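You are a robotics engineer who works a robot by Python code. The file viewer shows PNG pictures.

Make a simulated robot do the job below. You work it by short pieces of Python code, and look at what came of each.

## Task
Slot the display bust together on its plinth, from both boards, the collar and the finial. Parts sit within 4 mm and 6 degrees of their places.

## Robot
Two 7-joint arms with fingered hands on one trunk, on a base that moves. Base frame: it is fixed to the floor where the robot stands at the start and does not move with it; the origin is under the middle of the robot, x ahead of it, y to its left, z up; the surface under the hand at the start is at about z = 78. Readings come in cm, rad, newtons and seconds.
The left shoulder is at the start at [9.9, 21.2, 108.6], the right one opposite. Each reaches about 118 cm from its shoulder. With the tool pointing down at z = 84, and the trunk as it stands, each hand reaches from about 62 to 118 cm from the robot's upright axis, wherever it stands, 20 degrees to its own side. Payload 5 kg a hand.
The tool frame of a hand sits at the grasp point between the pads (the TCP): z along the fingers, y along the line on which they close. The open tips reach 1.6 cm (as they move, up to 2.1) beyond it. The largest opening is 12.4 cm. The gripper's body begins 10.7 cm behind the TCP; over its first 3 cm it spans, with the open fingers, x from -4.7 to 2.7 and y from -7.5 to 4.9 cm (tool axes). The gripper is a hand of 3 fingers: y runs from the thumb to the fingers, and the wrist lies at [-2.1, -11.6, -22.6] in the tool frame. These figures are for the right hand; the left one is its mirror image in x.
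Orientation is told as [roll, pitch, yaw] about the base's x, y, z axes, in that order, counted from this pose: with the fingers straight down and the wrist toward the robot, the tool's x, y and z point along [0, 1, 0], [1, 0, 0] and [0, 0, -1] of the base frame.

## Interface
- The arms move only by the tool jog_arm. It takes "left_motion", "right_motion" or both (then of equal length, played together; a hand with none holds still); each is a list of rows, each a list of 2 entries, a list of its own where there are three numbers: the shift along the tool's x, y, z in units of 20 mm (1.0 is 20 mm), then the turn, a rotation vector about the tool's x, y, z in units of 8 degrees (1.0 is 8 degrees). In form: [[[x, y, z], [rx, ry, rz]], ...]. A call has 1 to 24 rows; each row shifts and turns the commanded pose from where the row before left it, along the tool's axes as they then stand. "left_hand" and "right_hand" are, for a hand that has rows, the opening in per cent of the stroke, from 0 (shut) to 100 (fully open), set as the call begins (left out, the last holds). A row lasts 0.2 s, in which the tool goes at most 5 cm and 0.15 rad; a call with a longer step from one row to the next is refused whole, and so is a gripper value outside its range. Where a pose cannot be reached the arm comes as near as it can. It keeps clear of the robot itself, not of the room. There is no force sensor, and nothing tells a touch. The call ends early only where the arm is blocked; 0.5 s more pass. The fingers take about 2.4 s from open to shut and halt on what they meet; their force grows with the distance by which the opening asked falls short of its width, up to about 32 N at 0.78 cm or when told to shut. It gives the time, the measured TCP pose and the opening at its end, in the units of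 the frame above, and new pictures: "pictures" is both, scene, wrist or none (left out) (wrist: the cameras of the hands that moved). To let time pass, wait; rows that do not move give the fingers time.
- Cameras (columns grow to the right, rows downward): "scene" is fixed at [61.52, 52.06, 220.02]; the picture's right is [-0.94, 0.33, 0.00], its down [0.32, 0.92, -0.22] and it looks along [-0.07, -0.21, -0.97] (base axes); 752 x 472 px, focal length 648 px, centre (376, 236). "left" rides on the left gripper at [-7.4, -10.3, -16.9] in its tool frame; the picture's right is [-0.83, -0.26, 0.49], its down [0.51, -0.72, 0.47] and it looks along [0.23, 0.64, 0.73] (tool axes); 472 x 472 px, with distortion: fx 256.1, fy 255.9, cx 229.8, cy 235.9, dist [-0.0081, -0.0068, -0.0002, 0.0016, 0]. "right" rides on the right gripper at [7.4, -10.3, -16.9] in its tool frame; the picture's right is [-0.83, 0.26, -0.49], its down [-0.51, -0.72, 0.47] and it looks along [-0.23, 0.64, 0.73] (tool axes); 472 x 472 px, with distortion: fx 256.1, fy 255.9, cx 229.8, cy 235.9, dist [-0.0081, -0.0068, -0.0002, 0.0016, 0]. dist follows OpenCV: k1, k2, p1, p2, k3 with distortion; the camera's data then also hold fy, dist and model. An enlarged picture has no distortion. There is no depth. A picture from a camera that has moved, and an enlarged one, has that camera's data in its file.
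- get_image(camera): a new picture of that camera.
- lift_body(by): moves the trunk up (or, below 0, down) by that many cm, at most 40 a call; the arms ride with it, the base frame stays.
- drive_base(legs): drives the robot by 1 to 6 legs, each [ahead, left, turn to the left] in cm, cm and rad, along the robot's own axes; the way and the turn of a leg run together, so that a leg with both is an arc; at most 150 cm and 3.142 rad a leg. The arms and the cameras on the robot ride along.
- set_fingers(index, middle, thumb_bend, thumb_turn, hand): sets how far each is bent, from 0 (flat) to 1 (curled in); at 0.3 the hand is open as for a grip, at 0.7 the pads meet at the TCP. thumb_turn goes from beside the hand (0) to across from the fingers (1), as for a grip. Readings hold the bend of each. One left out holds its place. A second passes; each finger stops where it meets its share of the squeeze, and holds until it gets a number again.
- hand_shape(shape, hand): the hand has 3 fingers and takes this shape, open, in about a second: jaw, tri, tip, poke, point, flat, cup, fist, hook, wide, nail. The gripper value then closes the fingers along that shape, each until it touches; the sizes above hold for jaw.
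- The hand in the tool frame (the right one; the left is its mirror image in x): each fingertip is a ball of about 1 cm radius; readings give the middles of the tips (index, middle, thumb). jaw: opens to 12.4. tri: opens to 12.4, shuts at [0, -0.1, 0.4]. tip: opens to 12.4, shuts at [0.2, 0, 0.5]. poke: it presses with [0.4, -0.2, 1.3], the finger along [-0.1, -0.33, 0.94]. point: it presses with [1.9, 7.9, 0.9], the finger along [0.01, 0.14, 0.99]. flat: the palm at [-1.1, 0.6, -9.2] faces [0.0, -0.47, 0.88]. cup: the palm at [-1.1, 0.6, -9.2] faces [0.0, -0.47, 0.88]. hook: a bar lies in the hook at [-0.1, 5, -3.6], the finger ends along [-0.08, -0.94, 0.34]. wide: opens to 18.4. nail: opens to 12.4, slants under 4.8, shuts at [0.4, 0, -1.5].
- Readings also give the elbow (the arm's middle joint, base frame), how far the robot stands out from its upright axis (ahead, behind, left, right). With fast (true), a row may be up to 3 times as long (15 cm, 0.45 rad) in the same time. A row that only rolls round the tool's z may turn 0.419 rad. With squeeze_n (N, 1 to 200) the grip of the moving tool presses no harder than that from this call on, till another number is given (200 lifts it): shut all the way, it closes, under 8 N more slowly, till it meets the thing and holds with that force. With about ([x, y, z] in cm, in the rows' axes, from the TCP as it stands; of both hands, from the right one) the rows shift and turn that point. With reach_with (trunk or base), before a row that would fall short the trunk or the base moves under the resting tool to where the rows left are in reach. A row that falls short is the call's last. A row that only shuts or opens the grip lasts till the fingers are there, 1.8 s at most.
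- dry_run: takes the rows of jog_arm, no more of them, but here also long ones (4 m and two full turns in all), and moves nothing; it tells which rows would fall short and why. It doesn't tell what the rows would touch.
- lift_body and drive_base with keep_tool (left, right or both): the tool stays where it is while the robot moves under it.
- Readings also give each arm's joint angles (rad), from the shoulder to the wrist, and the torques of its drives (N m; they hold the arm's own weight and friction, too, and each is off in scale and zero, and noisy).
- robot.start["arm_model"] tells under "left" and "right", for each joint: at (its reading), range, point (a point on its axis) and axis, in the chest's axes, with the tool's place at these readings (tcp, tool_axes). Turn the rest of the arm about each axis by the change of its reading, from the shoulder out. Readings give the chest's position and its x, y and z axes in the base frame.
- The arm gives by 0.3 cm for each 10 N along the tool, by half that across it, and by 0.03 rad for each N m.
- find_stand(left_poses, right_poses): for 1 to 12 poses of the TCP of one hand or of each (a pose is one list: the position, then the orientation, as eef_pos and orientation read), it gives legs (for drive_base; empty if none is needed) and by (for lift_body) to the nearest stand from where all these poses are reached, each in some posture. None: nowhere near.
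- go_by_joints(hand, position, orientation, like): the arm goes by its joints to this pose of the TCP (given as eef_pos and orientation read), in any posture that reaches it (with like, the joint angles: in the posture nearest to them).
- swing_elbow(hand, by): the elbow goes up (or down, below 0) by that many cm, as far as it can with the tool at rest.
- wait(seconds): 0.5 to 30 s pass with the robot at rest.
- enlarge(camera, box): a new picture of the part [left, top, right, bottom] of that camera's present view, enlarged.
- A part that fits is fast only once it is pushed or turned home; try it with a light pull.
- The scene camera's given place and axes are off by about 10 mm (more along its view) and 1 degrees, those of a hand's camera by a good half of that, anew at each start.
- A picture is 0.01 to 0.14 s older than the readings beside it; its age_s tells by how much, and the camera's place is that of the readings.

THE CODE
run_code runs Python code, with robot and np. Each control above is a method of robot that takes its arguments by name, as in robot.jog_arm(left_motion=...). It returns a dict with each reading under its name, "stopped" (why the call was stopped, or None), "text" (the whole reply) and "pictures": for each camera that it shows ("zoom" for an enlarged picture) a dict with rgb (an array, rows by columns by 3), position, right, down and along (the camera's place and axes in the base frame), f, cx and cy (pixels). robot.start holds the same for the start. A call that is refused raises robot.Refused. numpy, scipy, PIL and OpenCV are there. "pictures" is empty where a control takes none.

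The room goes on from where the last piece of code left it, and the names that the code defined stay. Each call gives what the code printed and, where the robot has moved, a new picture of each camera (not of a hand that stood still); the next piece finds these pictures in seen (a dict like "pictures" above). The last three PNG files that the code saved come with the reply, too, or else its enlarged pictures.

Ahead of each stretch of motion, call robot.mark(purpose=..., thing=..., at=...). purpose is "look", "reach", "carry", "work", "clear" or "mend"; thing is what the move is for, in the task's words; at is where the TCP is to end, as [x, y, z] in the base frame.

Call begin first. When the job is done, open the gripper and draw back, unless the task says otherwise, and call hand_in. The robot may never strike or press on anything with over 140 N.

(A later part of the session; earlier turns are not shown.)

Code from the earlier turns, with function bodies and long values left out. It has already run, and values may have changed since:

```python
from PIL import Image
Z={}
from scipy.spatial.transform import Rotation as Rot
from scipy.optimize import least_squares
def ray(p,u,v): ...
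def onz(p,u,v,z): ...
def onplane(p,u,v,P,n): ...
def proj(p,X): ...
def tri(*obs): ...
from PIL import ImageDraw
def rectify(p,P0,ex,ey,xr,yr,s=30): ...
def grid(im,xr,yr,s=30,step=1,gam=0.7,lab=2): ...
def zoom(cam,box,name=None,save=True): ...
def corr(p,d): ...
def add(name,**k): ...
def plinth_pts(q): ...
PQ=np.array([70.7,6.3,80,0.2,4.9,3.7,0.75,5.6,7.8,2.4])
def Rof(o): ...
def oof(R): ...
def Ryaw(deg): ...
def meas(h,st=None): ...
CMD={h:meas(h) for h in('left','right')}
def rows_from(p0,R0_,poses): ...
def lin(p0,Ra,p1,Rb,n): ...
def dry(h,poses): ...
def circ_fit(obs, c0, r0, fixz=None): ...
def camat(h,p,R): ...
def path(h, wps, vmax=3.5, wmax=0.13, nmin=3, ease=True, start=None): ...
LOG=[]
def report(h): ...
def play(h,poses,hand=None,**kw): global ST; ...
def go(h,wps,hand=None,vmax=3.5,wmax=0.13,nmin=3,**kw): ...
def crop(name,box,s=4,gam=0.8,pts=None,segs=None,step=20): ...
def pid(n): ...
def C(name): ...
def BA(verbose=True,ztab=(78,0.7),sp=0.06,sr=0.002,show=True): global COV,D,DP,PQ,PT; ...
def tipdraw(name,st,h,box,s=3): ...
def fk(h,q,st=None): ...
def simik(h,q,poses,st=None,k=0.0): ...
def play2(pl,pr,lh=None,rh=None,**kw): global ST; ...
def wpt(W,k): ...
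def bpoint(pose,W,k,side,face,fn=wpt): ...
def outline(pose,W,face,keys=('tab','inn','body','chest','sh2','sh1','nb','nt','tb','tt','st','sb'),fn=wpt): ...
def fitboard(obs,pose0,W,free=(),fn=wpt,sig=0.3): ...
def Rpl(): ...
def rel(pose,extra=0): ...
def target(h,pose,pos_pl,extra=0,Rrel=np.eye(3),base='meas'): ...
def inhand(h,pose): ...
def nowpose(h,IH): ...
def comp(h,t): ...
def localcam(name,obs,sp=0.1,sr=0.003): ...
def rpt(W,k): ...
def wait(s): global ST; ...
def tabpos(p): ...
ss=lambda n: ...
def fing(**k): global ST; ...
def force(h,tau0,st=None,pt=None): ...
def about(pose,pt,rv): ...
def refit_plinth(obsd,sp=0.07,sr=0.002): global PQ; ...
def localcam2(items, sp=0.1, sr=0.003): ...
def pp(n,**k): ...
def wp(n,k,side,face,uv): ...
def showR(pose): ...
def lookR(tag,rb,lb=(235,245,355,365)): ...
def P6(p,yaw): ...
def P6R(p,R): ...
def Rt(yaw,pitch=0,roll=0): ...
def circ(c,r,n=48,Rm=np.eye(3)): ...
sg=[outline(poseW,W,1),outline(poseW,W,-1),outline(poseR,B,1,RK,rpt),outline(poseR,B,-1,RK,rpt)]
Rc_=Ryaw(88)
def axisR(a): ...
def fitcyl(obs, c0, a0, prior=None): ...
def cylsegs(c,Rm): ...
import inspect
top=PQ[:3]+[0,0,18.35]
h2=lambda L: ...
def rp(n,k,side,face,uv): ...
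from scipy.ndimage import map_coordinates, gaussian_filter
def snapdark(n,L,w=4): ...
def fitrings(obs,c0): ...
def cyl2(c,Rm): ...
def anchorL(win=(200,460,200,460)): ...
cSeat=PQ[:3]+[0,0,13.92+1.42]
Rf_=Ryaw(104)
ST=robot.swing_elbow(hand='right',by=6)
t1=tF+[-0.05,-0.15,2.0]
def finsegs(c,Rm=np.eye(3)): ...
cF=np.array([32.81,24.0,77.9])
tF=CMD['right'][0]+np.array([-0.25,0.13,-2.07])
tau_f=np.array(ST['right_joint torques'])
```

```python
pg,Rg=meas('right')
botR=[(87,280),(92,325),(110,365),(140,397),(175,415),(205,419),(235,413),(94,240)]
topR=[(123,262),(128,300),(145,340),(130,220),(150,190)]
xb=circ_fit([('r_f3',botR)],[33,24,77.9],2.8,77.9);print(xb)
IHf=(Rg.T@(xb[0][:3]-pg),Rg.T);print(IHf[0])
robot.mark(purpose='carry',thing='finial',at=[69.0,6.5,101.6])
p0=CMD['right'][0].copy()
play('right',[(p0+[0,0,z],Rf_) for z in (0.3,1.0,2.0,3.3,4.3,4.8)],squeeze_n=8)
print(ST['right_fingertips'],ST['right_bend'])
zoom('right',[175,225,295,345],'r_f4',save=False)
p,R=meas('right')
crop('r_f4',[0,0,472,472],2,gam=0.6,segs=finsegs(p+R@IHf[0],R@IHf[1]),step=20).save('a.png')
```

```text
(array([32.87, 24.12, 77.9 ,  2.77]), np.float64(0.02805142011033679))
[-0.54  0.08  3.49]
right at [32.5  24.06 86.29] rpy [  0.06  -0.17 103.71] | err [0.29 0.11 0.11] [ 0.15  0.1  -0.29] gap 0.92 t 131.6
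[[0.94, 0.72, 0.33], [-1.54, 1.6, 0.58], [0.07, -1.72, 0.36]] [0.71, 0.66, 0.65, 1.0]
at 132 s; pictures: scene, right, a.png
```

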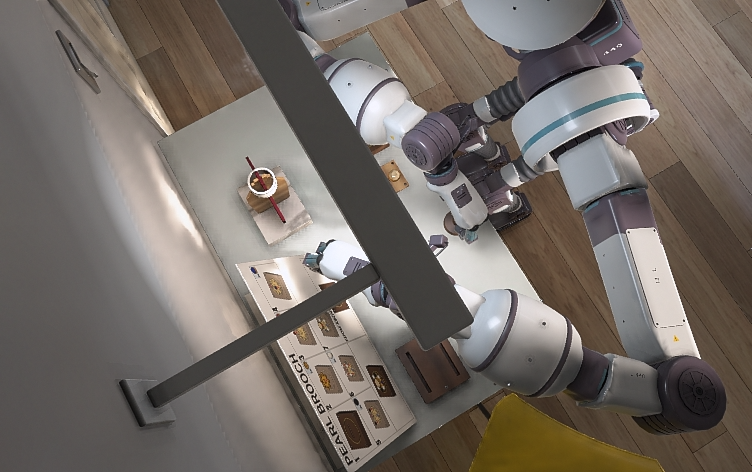

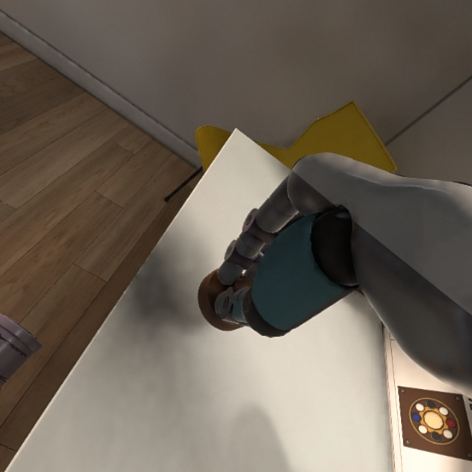

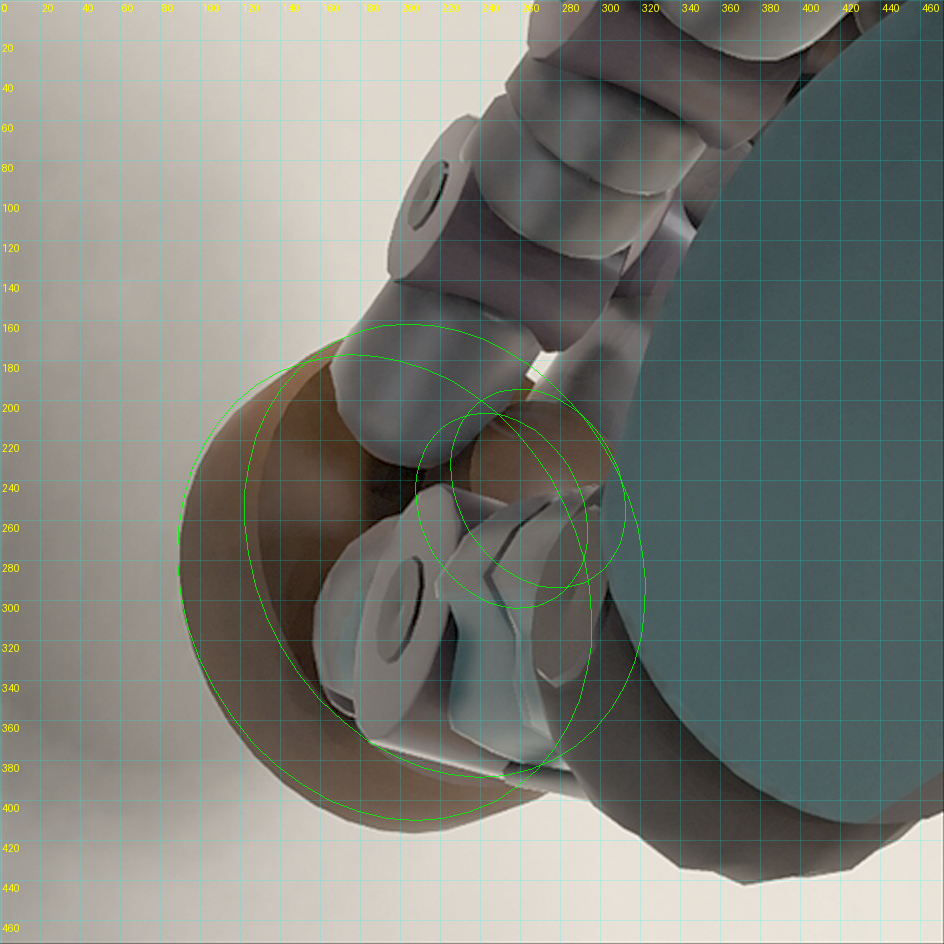

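```python
wait(1.0)
print(ST['right_fingertips'],ST['right_bend'],ST['right_finger_gap'])
zoom('right',[175,225,295,345],'r_f5',save=False)
a_=Z['r_f4']['rgb'].astype(float);b_=Z['r_f5']['rgb'].astype(float)
im=np.dstack([a_.mean(2),b_.mean(2),b_.mean(2)]);im=(255*(im/255)**0.5).astype(np.uint8)
Image.fromarray(im).resize((944,944),Image.BICUBIC).save('a.png')
zoom('scene',[430,195,510,260],'s_f2',save=False)
crop('s_f2',[0,0,752,472],1.5,gam=0.6,step=0).save('b.png')
```

```text
[[0.94, 0.72, 0.33], [-1.67, 1.64, 0.55], [-0.04, -1.83, 0.38]] [0.71, 0.66, 0.65, 1.0] 1.01
at 133 s; pictures: scene, a.png, b.png
```

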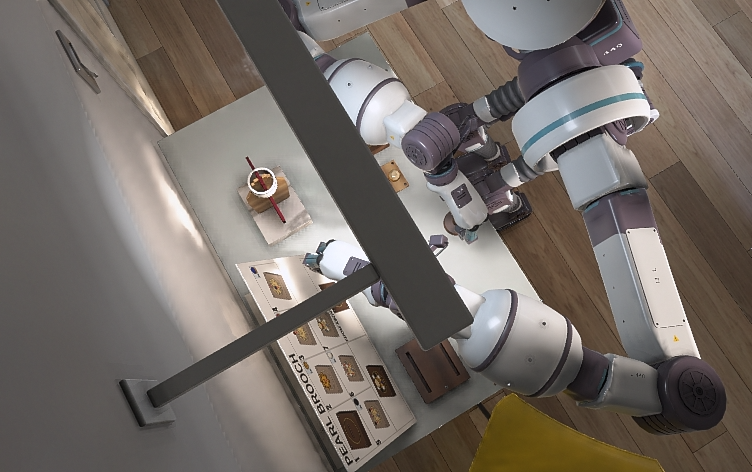

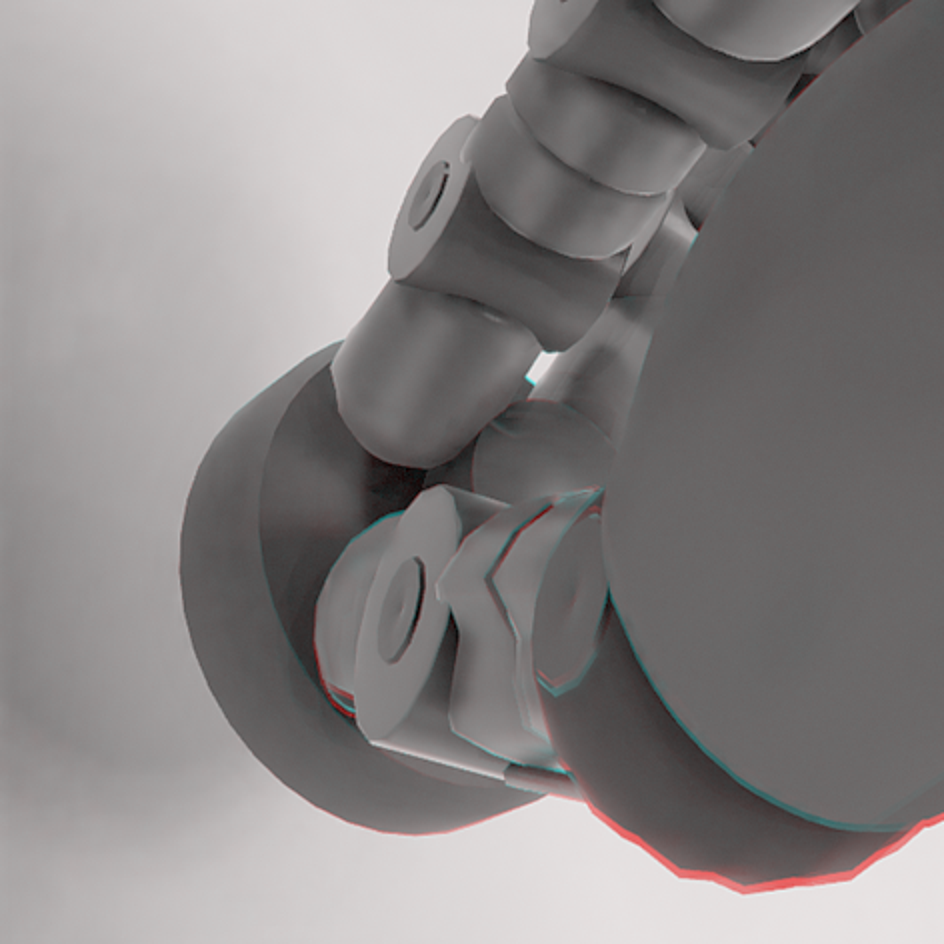

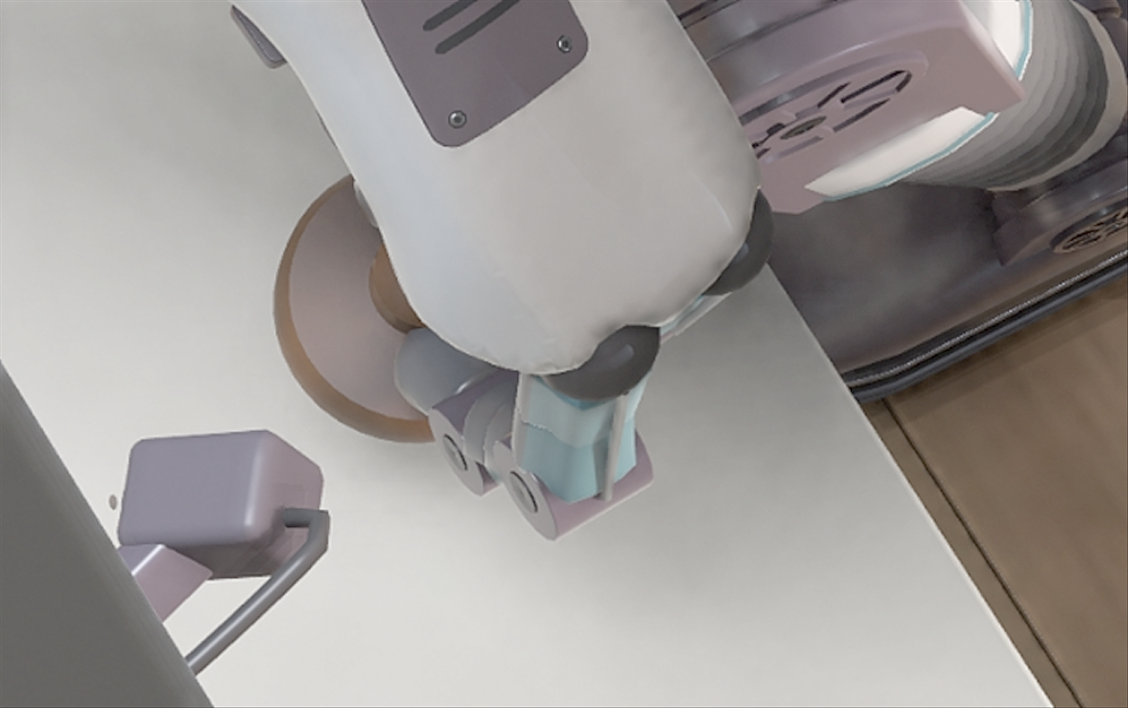

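```python
tgt=top+[0,0,1.3]-Rc_@np.array([-0.6,0.0,3.5]);print(tgt)
robot.mark(purpose='carry',thing='finial',at=[float(v) for v in tgt])
poses=path('right',[((36,22,92),Ryaw(102)),((52,14,104),Ryaw(95)),((63,8.5,105.5),Ryaw(89)),(tgt,Rc_)],vmax=3.2)
print(len(poses),dry('right',poses))
play('right',poses,squeeze_n=8)
print(ST['right_fingertips'],ST['right_bend'],ST['right_elbow'])
anchorL()
zoom('left',[235,90,305,160],'l_c',save=False);zoom('right',[135,245,255,365],'r_n',save=False)
p,R=meas('right')
crop('l_c',[0,0,472,472],2,gam=0.6,step=20).save('a.png')
crop('r_n',[0,0,472,472],2,gam=0.6,step=20).save('b.png')
crop('l_c',[0,0,472,472],2,gam=0.6,segs=finsegs(p+R@IHf[0],R@IHf[1])+sg,step=0).save('c.png')
```

```text
[ 68.88   6.21 104.03]
17 every row is in reach
right fingertips at the last pose, as now bent (base frame): [[68.1, 6.9, 103.6], [70.6, 7.7, 103.5], [68.9, 4.4, 103.7]]
right at [ 69.09   6.24 104.04] rpy [ 0.   -0.06 88.18] | err [0.21 0.03 0.01] [ 0.06 -0.    0.18] gap 0.94 t 136.6
[[0.94, 0.72, 0.33], [-1.57, 1.57, 0.5], [-0.04, -1.83, 0.38]] [0.71, 0.66, 0.65, 1.0] [53.56, -40.33, 105.33]
shift [0.4 0.8] 0.9877358675003052
l_n [ 0.1   0.   -0.08] [ 0.11 -0.    0.02] res 2.8796162539621264
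at 137 s; pictures: scene, right, a.png, b.png, c.png
```

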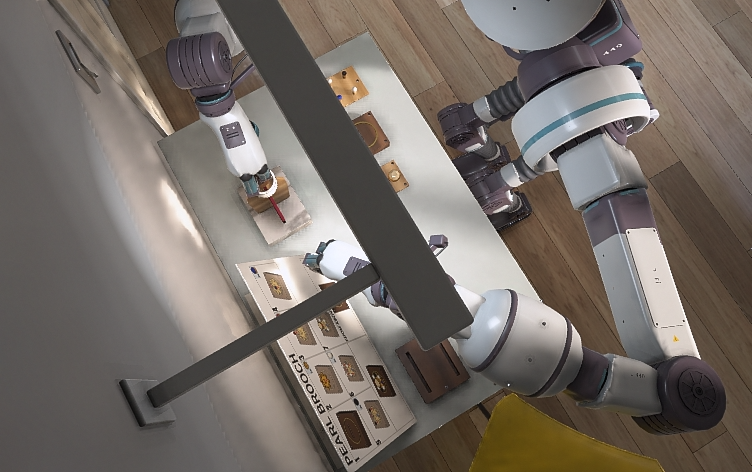

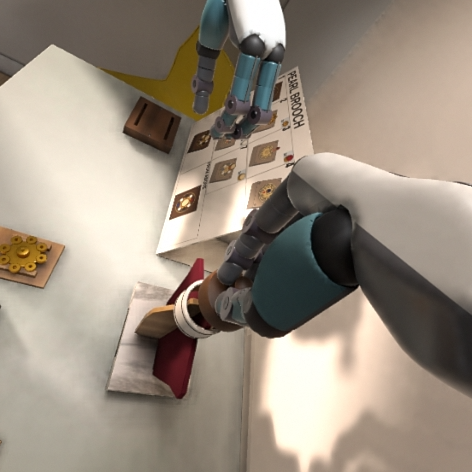

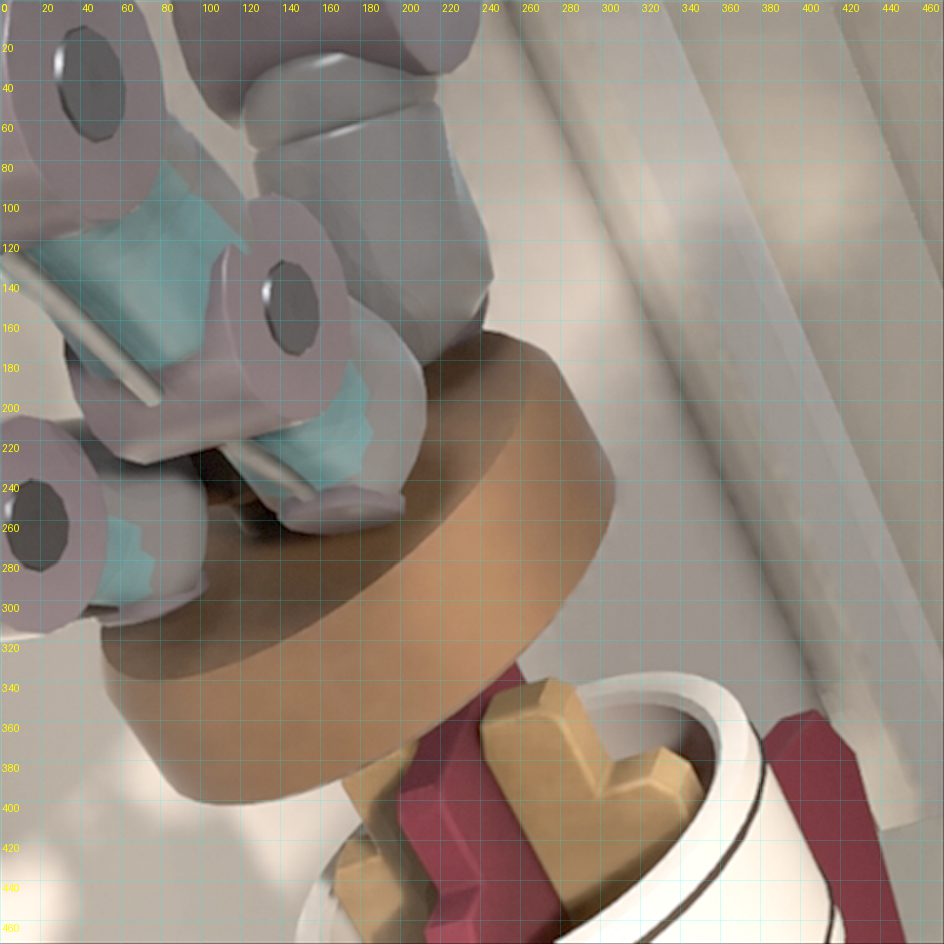

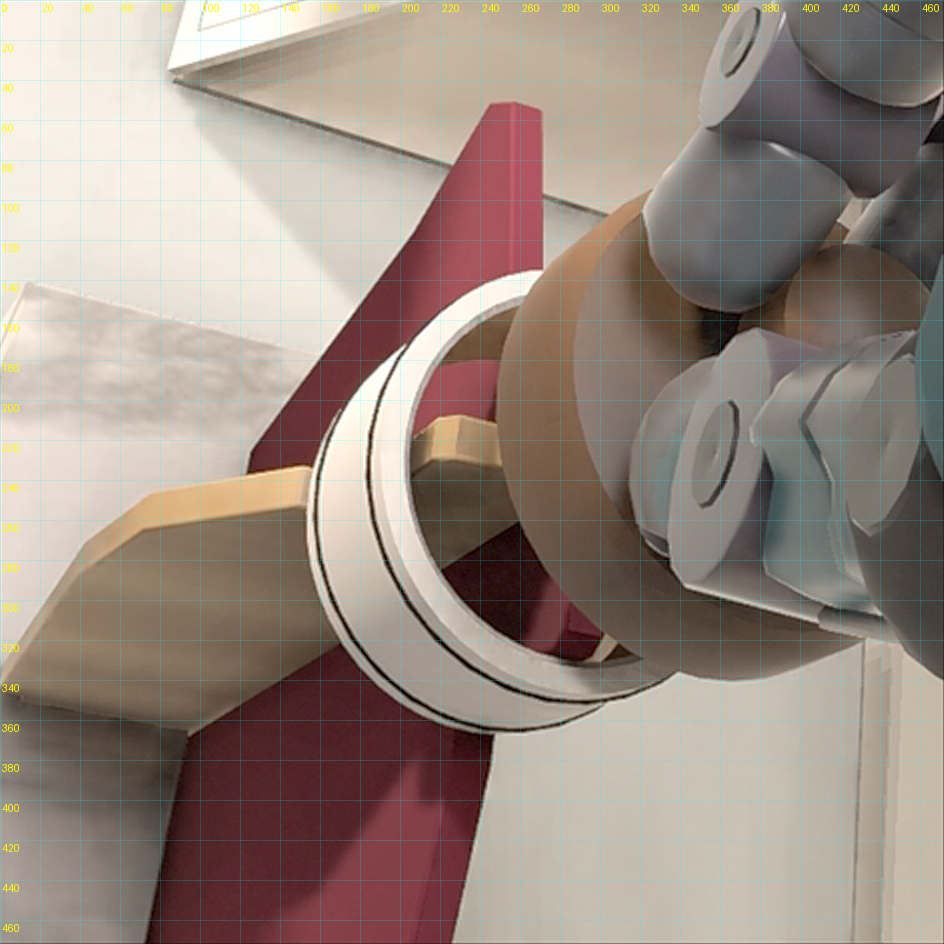

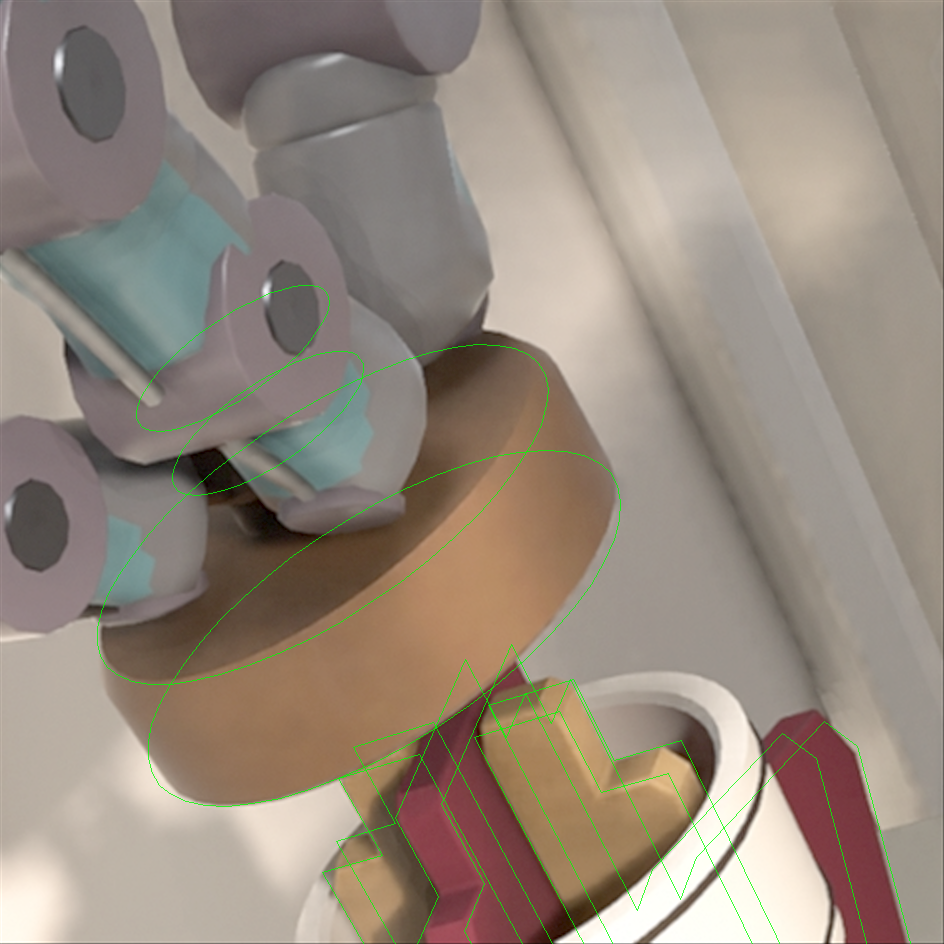

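```python
it=wp('r_n','sh1',-1,-1,(148,253))+wp('r_n','sh1',-1,1,(152,233))+wp('r_n','sh2',-1,-1,(71,265))+wp('r_n','sh2',-1,1,(76,247))+rp('r_n','sh2',1,1,(256,51))+rp('r_n','sh2',1,-1,(271,56))
localcam2(it)
zoom('left',[250,120,320,190],'l_k',save=False)
def autoring(n,c,r,angs,w=7):
    X=np.array([c+[r*np.cos(a),r*np.sin(a),0] for a in np.deg2rad(angs)]);return snapdark(n,proj(C(n),X),w)
def viewang(n,c): v=C(n)['position']-c;return np.rad2deg(np.arctan2(v[1],v[0]))
aL,aR=viewang('l_k',cSeat),viewang('r_n',cSeat)
obsK=[(n,2.85,h,autoring(n,cSeat+[0,0,h],2.85,a0+np.arange(-70,71,14))) for n,a0 in (('l_k',aL),('r_n',aR)) for h in (0.99,-0.99)]
xk=fitrings(obsK,cSeat);print('collar',xk[:3]-PQ[:3])
def snapedge(n,L,w=4):
    g=gaussian_filter(Z[n]['rgb'].astype(float),(0.8,0.8,0));L=np.array(L,float);out=[]
    for i,q in enumerate(L):
        t=L[min(i+1,len(L)-1)]-L[max(i-1,0)];t/=np.linalg.norm(t);nn=np.array([-t[1],t[0]]);s=np.linspace(-w,w,81)
        v=np.array([map_coordinates(g[...,k],[q[1]+s*nn[1],q[0]+s*nn[0]],order=3) for k in range(3)]);out.append(q+nn*s[np.argmax(np.linalg.norm(np.gradient(v,axis=1),axis=0))])
    return out
obsF=[('l_c',0,snapedge('l_c',[(95,400),(115,402),(145,398),(185,383),(230,354),(265,323),(290,291),(303,265),(307,245)])),
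('l_c',1,snapedge('l_c',[(58,335),(75,340),(110,335),(150,316),(190,288),(230,250),(255,217)])),
('r_n',0,snapedge('r_n',[(268,140),(254,170),(249,203),(254,245),(272,283),(300,316),(340,336),(370,340),(405,333)])),
('r_n',1,snapedge('r_n',[(310,118),(294,143),(287,178),(292,215),(308,250),(325,272)]))]
def fitfin(obs,c0,fix=None):
    cs={o[0]:C(o[0]) for o in obs}
    def res(x):
        c=x[:3];Rm=Rot.from_rotvec([x[3],x[4],0]).as_matrix();r=[]
        for n,k,L in obs:
            uv=proj(cs[n],circ(c+Rm[:,2]*k*x[7],x[5+k],360,Rm));A=uv[:-1];E=uv[1:]-uv[:-1]
            for q in L:
                t=np.clip(((q-A)*E).sum(1)/(E*E).sum(1),0,1);dv=q-(A+E*t[:,None]);i=np.argmin((dv*dv).sum(1))
                r.append((dv[i,0]*E[i,1]-dv[i,1]*E[i,0])/np.linalg.norm(E[i]))
        return np.r_[r,(x[5:]-[2.78,2.62,1.42])/0.04]
    s=least_squares(res,np.r_[c0,0,0,2.78,2.62,1.42],loss='soft_l1');x=s.x
    print('c',x[:3],'rot',np.rad2deg(x[3:5]),'r,r,h',x[5:],'rms',np.sqrt(np.mean(s.fun**2)),'sd',np.sqrt(np.diag(np.linalg.inv(s.jac.T@s.jac))))
    return x
xf=fitfin(obsF,p+R@IHf[0]);print('finial',xf[:3]-PQ[:3])
Rm=Rot.from_rotvec([xf[3],xf[4],0]).as_matrix()
crop('l_c',[0,0,472,472],2,gam=0.6,segs=finsegs(xf[:3],Rm)[:2]+cyl2(xk[:3],np.eye(3))[:2],step=0).save('a.png')
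crop('r_n',[0,0,472,472],2,gam=0.6,segs=finsegs(xf[:3],Rm)+cyl2(xk[:3],np.eye(3))[:2],step=0).save('b.png')
```

```text
r_n [-0.03  0.02  0.15] [-0.1  -0.04  0.09] res 1.6570864489399924
c [69.31  6.21 96.34] rot [-1.73  0.82] r,h [2.84 1.  ] rms 2.331229371559978 sd [0.01 0.01 0.02 0.   0.01 0.01 0.01]
collar [-0.16  0.02 15.46]
c [ 69.75   6.03 100.49] rot [-2.85  2.07] r,r,h [2.79 2.61 1.54] rms 1.013310262414307 sd [0.02 0.02 0.02 0.01 0.01 0.01 0.02 0.02]
finial [ 0.27 -0.15 19.61]
at 137 s; pictures: a.png, b.png
```

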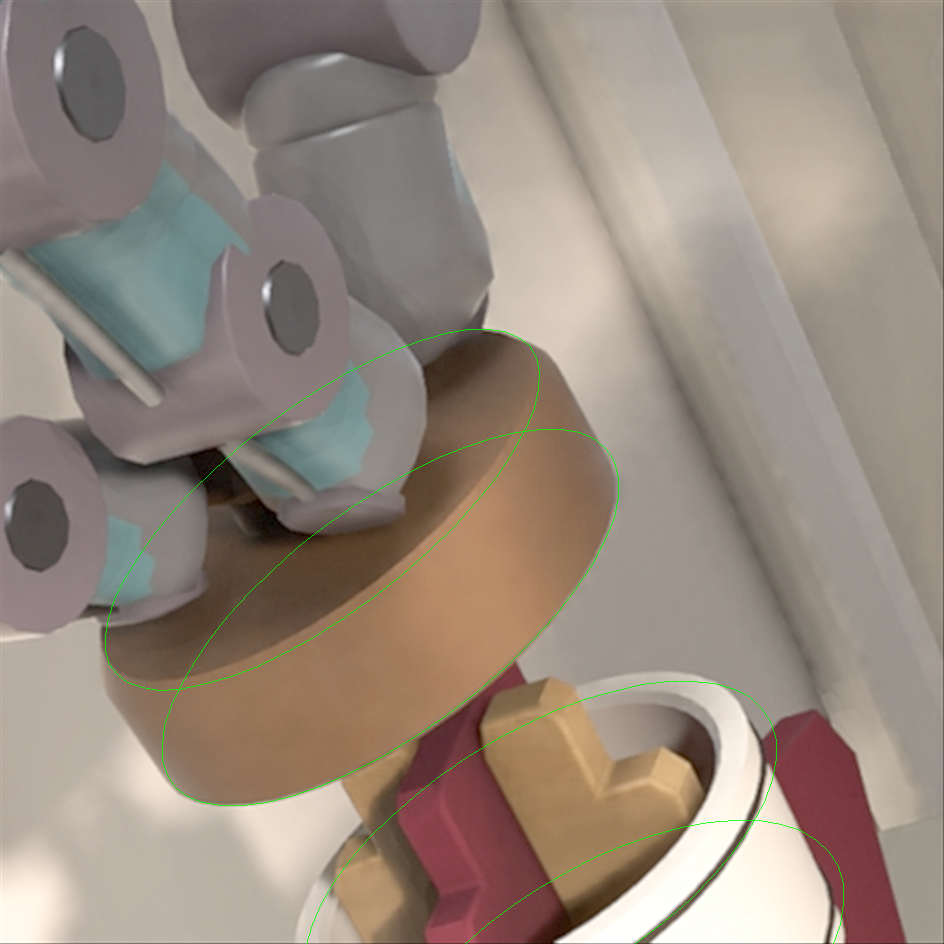

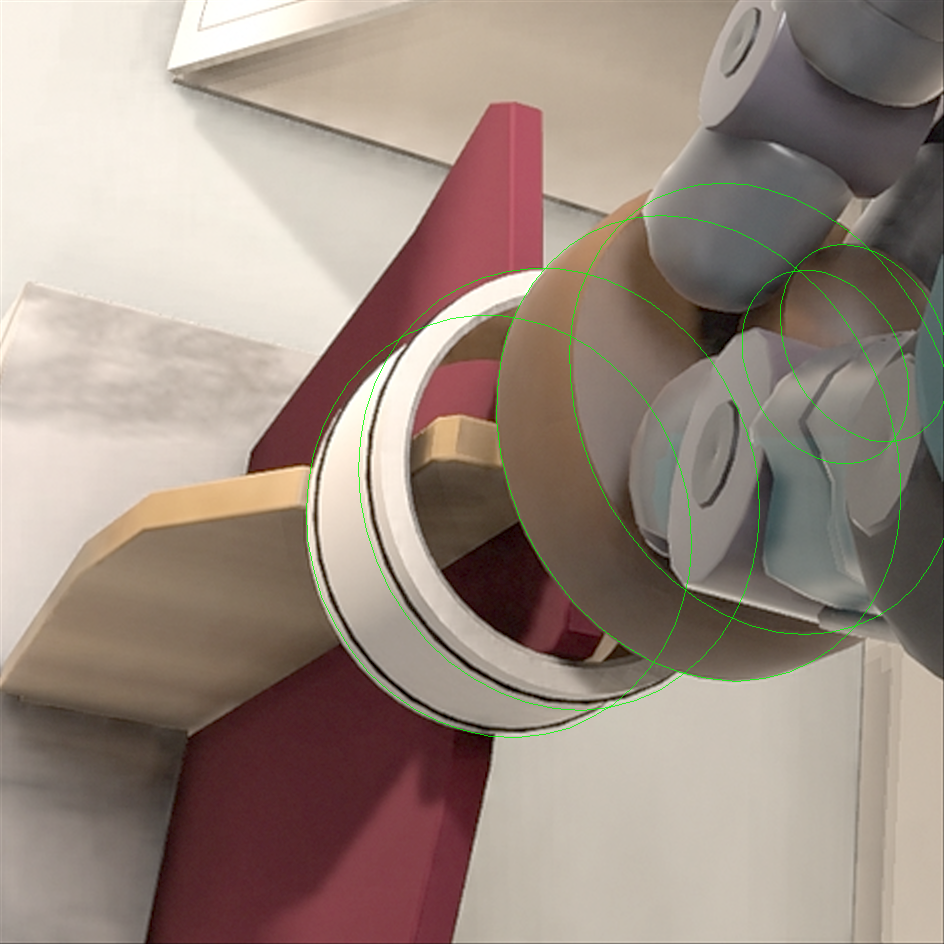

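```python
def showpts(n,obs,segs,fn):
    I=crop(n,[0,0,472,472],2,gam=0.7,segs=segs,step=0);d_=ImageDraw.Draw(I)
    for o in obs:
        if o[0]==n:
            for u,v in o[-1]: d_.ellipse([2*u-3,2*v-3,2*u+3,2*v+3],outline=(255,0,0))
    I.save(fn)
showpts('l_k',obsK,cyl2(cSeat,np.eye(3))[:2]+sg,'a.png');showpts('r_n',obsK,cyl2(cSeat,np.eye(3))[:2]+sg,'b.png');print(pid('l_k'),pid('l_n'),pid('l_c'))
```

```text
left[ 45.42  32.39 116.96  72.14 -33.52 -60.6 ] left[ 45.42  32.39 116.96  72.14 -33.52 -60.6 ] left[ 45.42  32.39 116.96  72.14 -33.52 -60.6 ]
at 137 s; pictures: a.png, b.png
```

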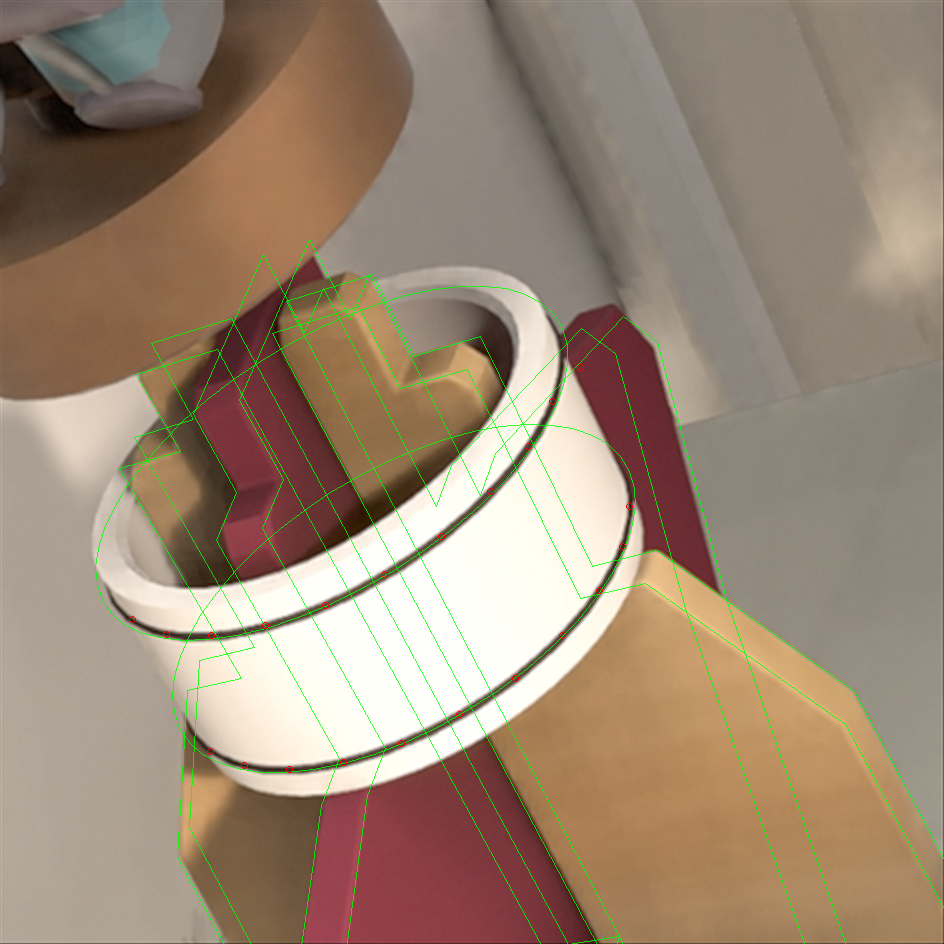

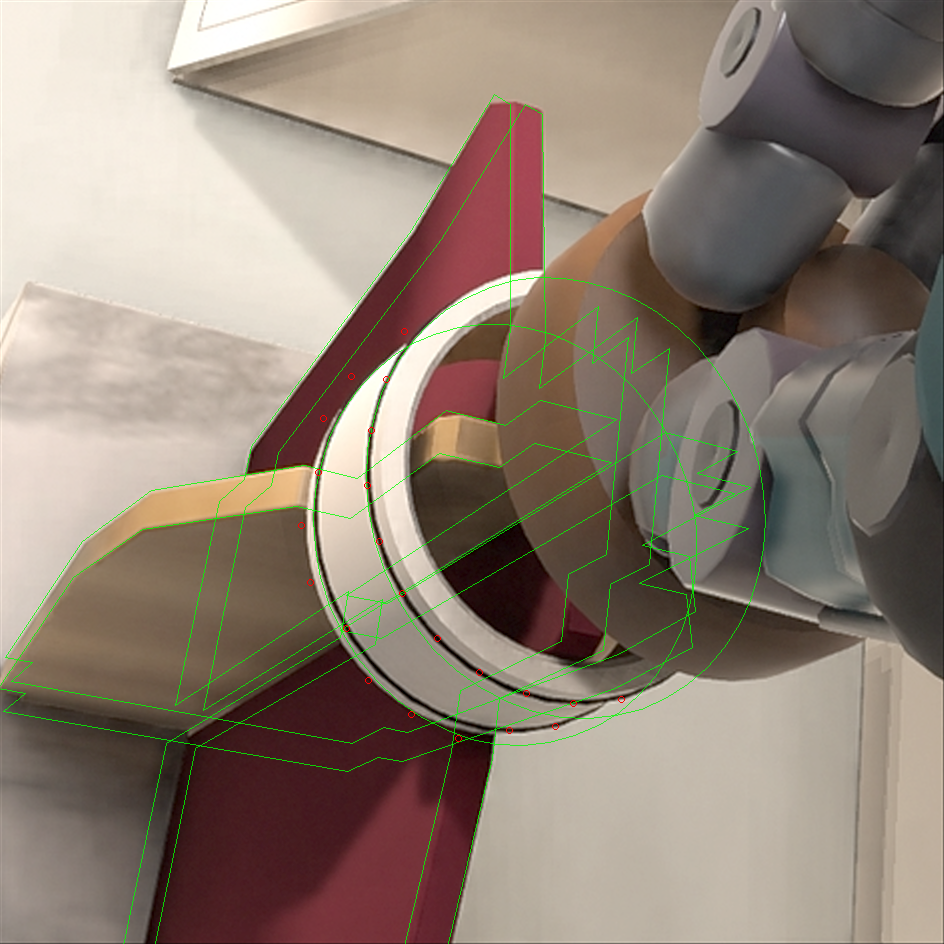

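```python
obsK=obsK[:2]+[('r_n',2.8,0.99,snapdark('r_n',[(194,189),(186,215),(184,242),(189,270),(201,296),(219,319),(240,337),(263,347),(287,352),(312,348)],2.5)),
('r_n',2.8,-0.99,snapdark('r_n',[(162,226),(158,250),(160,275),(171,308),(190,336),(212,355),(238,364),(258,365),(280,361)],2.5))]
xk=fitrings(obsK,cSeat);print('collar',xk[:3]-PQ[:3]);print('finial rel collar',xf[:3]-xk[:3])
showpts('r_n',obsK,[circ(xk[:3]+[0,0,h],xk[5]) for h in (xk[6],-xk[6])],'b.png')
# finial fit from the bottom rim only, and with knob
xb=fitfin([o for o in obsF if o[1]==0],xf[:3]);print(xb[:3]-PQ[:3])
zoom('scene',[235,160,295,205],'s_h',save=False)
crop('s_h',[0,0,752,472],1.5,gam=0.7,segs=finsegs(xf[:3],Rm)[:2]+[circ(cSeat+[0,0,1.4],2.8)],step=0).save('a.png')
```

```text
c [69.37  6.26 96.27] rot [ 0.02 -0.11] r,h [2.79 0.99] rms 1.318357852524377 sd [0.01 0.01 0.02 0.01 0.01 0.01 0.01]
collar [-0.11  0.08 15.4 ]
finial rel collar [ 0.38 -0.23  4.21]
c [ 69.75   6.03 100.47] rot [-2.91  2.32] r,r,h [2.78 2.62 1.42] rms 0.7245504211926683 sd [0.02 0.03 0.03 0.01 0.01 0.01 0.04 0.04]
[ 0.27 -0.16 19.6 ]
at 137 s; pictures: b.png, a.png
```

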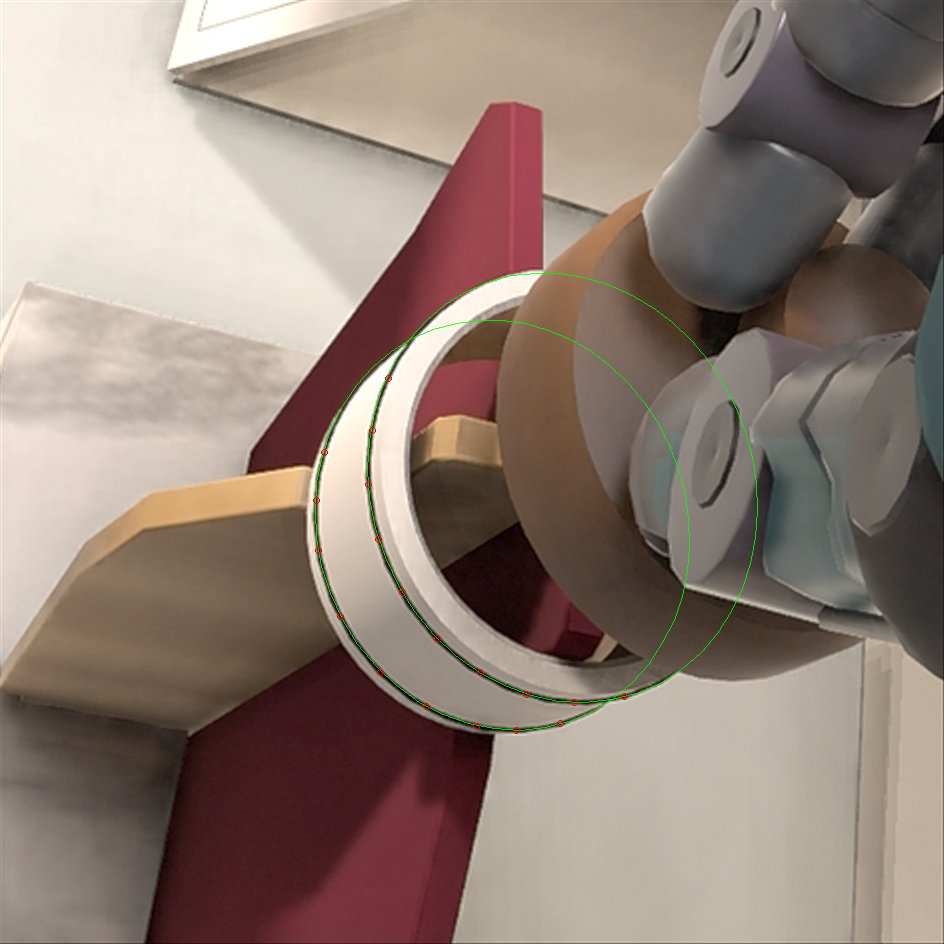

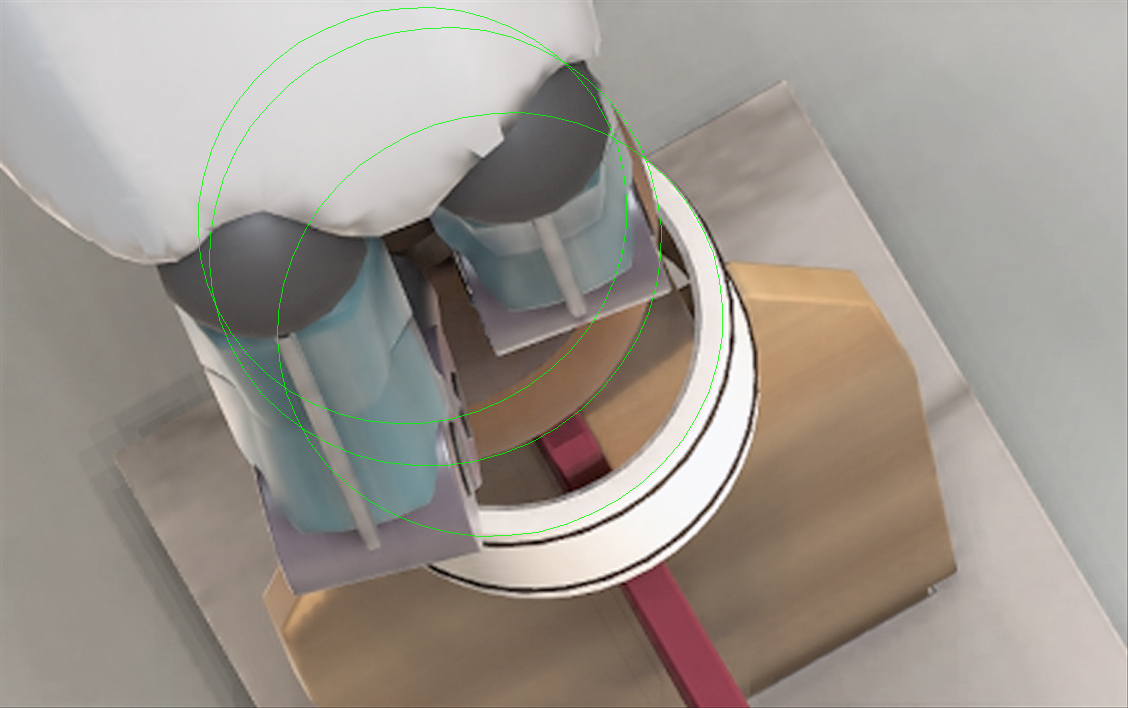

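```python
robot.mark(purpose='carry',thing='finial',at=[68.6,6.3,101.5])
p,R=meas('right');dR=Rot.from_rotvec(np.deg2rad([2.7,-2.0,0])).as_matrix()
goal=np.array([PQ[0]-0.04,PQ[1]+0.03,99.5])
pn=goal+dR@(p-xf[:3]);pc=CMD['right'][0]+(pn-p);Rn=dR@CMD['right'][1];print(pc)
IHf=(R.T@(xf[:3]-p),R.T@Rm)
go('right',[(pc,Rn)],vmax=0.5,wmax=0.03,squeeze_n=8)
print(ST['right_fingertips'])
tau_p=np.array(ST['right_joint torques'])
anchorL()
zoom('left',[240,100,310,170],'l_c',save=False);zoom('right',[135,245,255,365],'r_n',save=False);zoom('scene',[235,160,295,205],'s_h',save=False)
crop('l_c',[0,0,472,472],2,gam=0.6,segs=finsegs(goal)[:2],step=20).save('a.png')
crop('r_n',[0,0,472,472],2,gam=0.6,step=20).save('b.png')
crop('s_h',[0,0,752,472],1.5,gam=0.7,segs=finsegs(goal)[:1],step=0).save('c.png')
```

```text
[ 68.44   6.22 103.02]
right at [ 68.52   6.18 102.94] rpy [-1.55 -2.75 87.83] | err [ 0.08 -0.04 -0.08] [-0.    0.36 -0.19] gap 0.94 t 137.6
[[0.94, 0.72, 0.33], [-1.57, 1.57, 0.5], [-0.04, -1.83, 0.38]]
shift [0.6 1.2] 0.9862757921218872
l_n [ 0.09 -0.   -0.09] [ 0.13 -0.02  0.01] res 2.9040993638910493
at 138 s; pictures: scene, right, a.png, b.png, c.png
```

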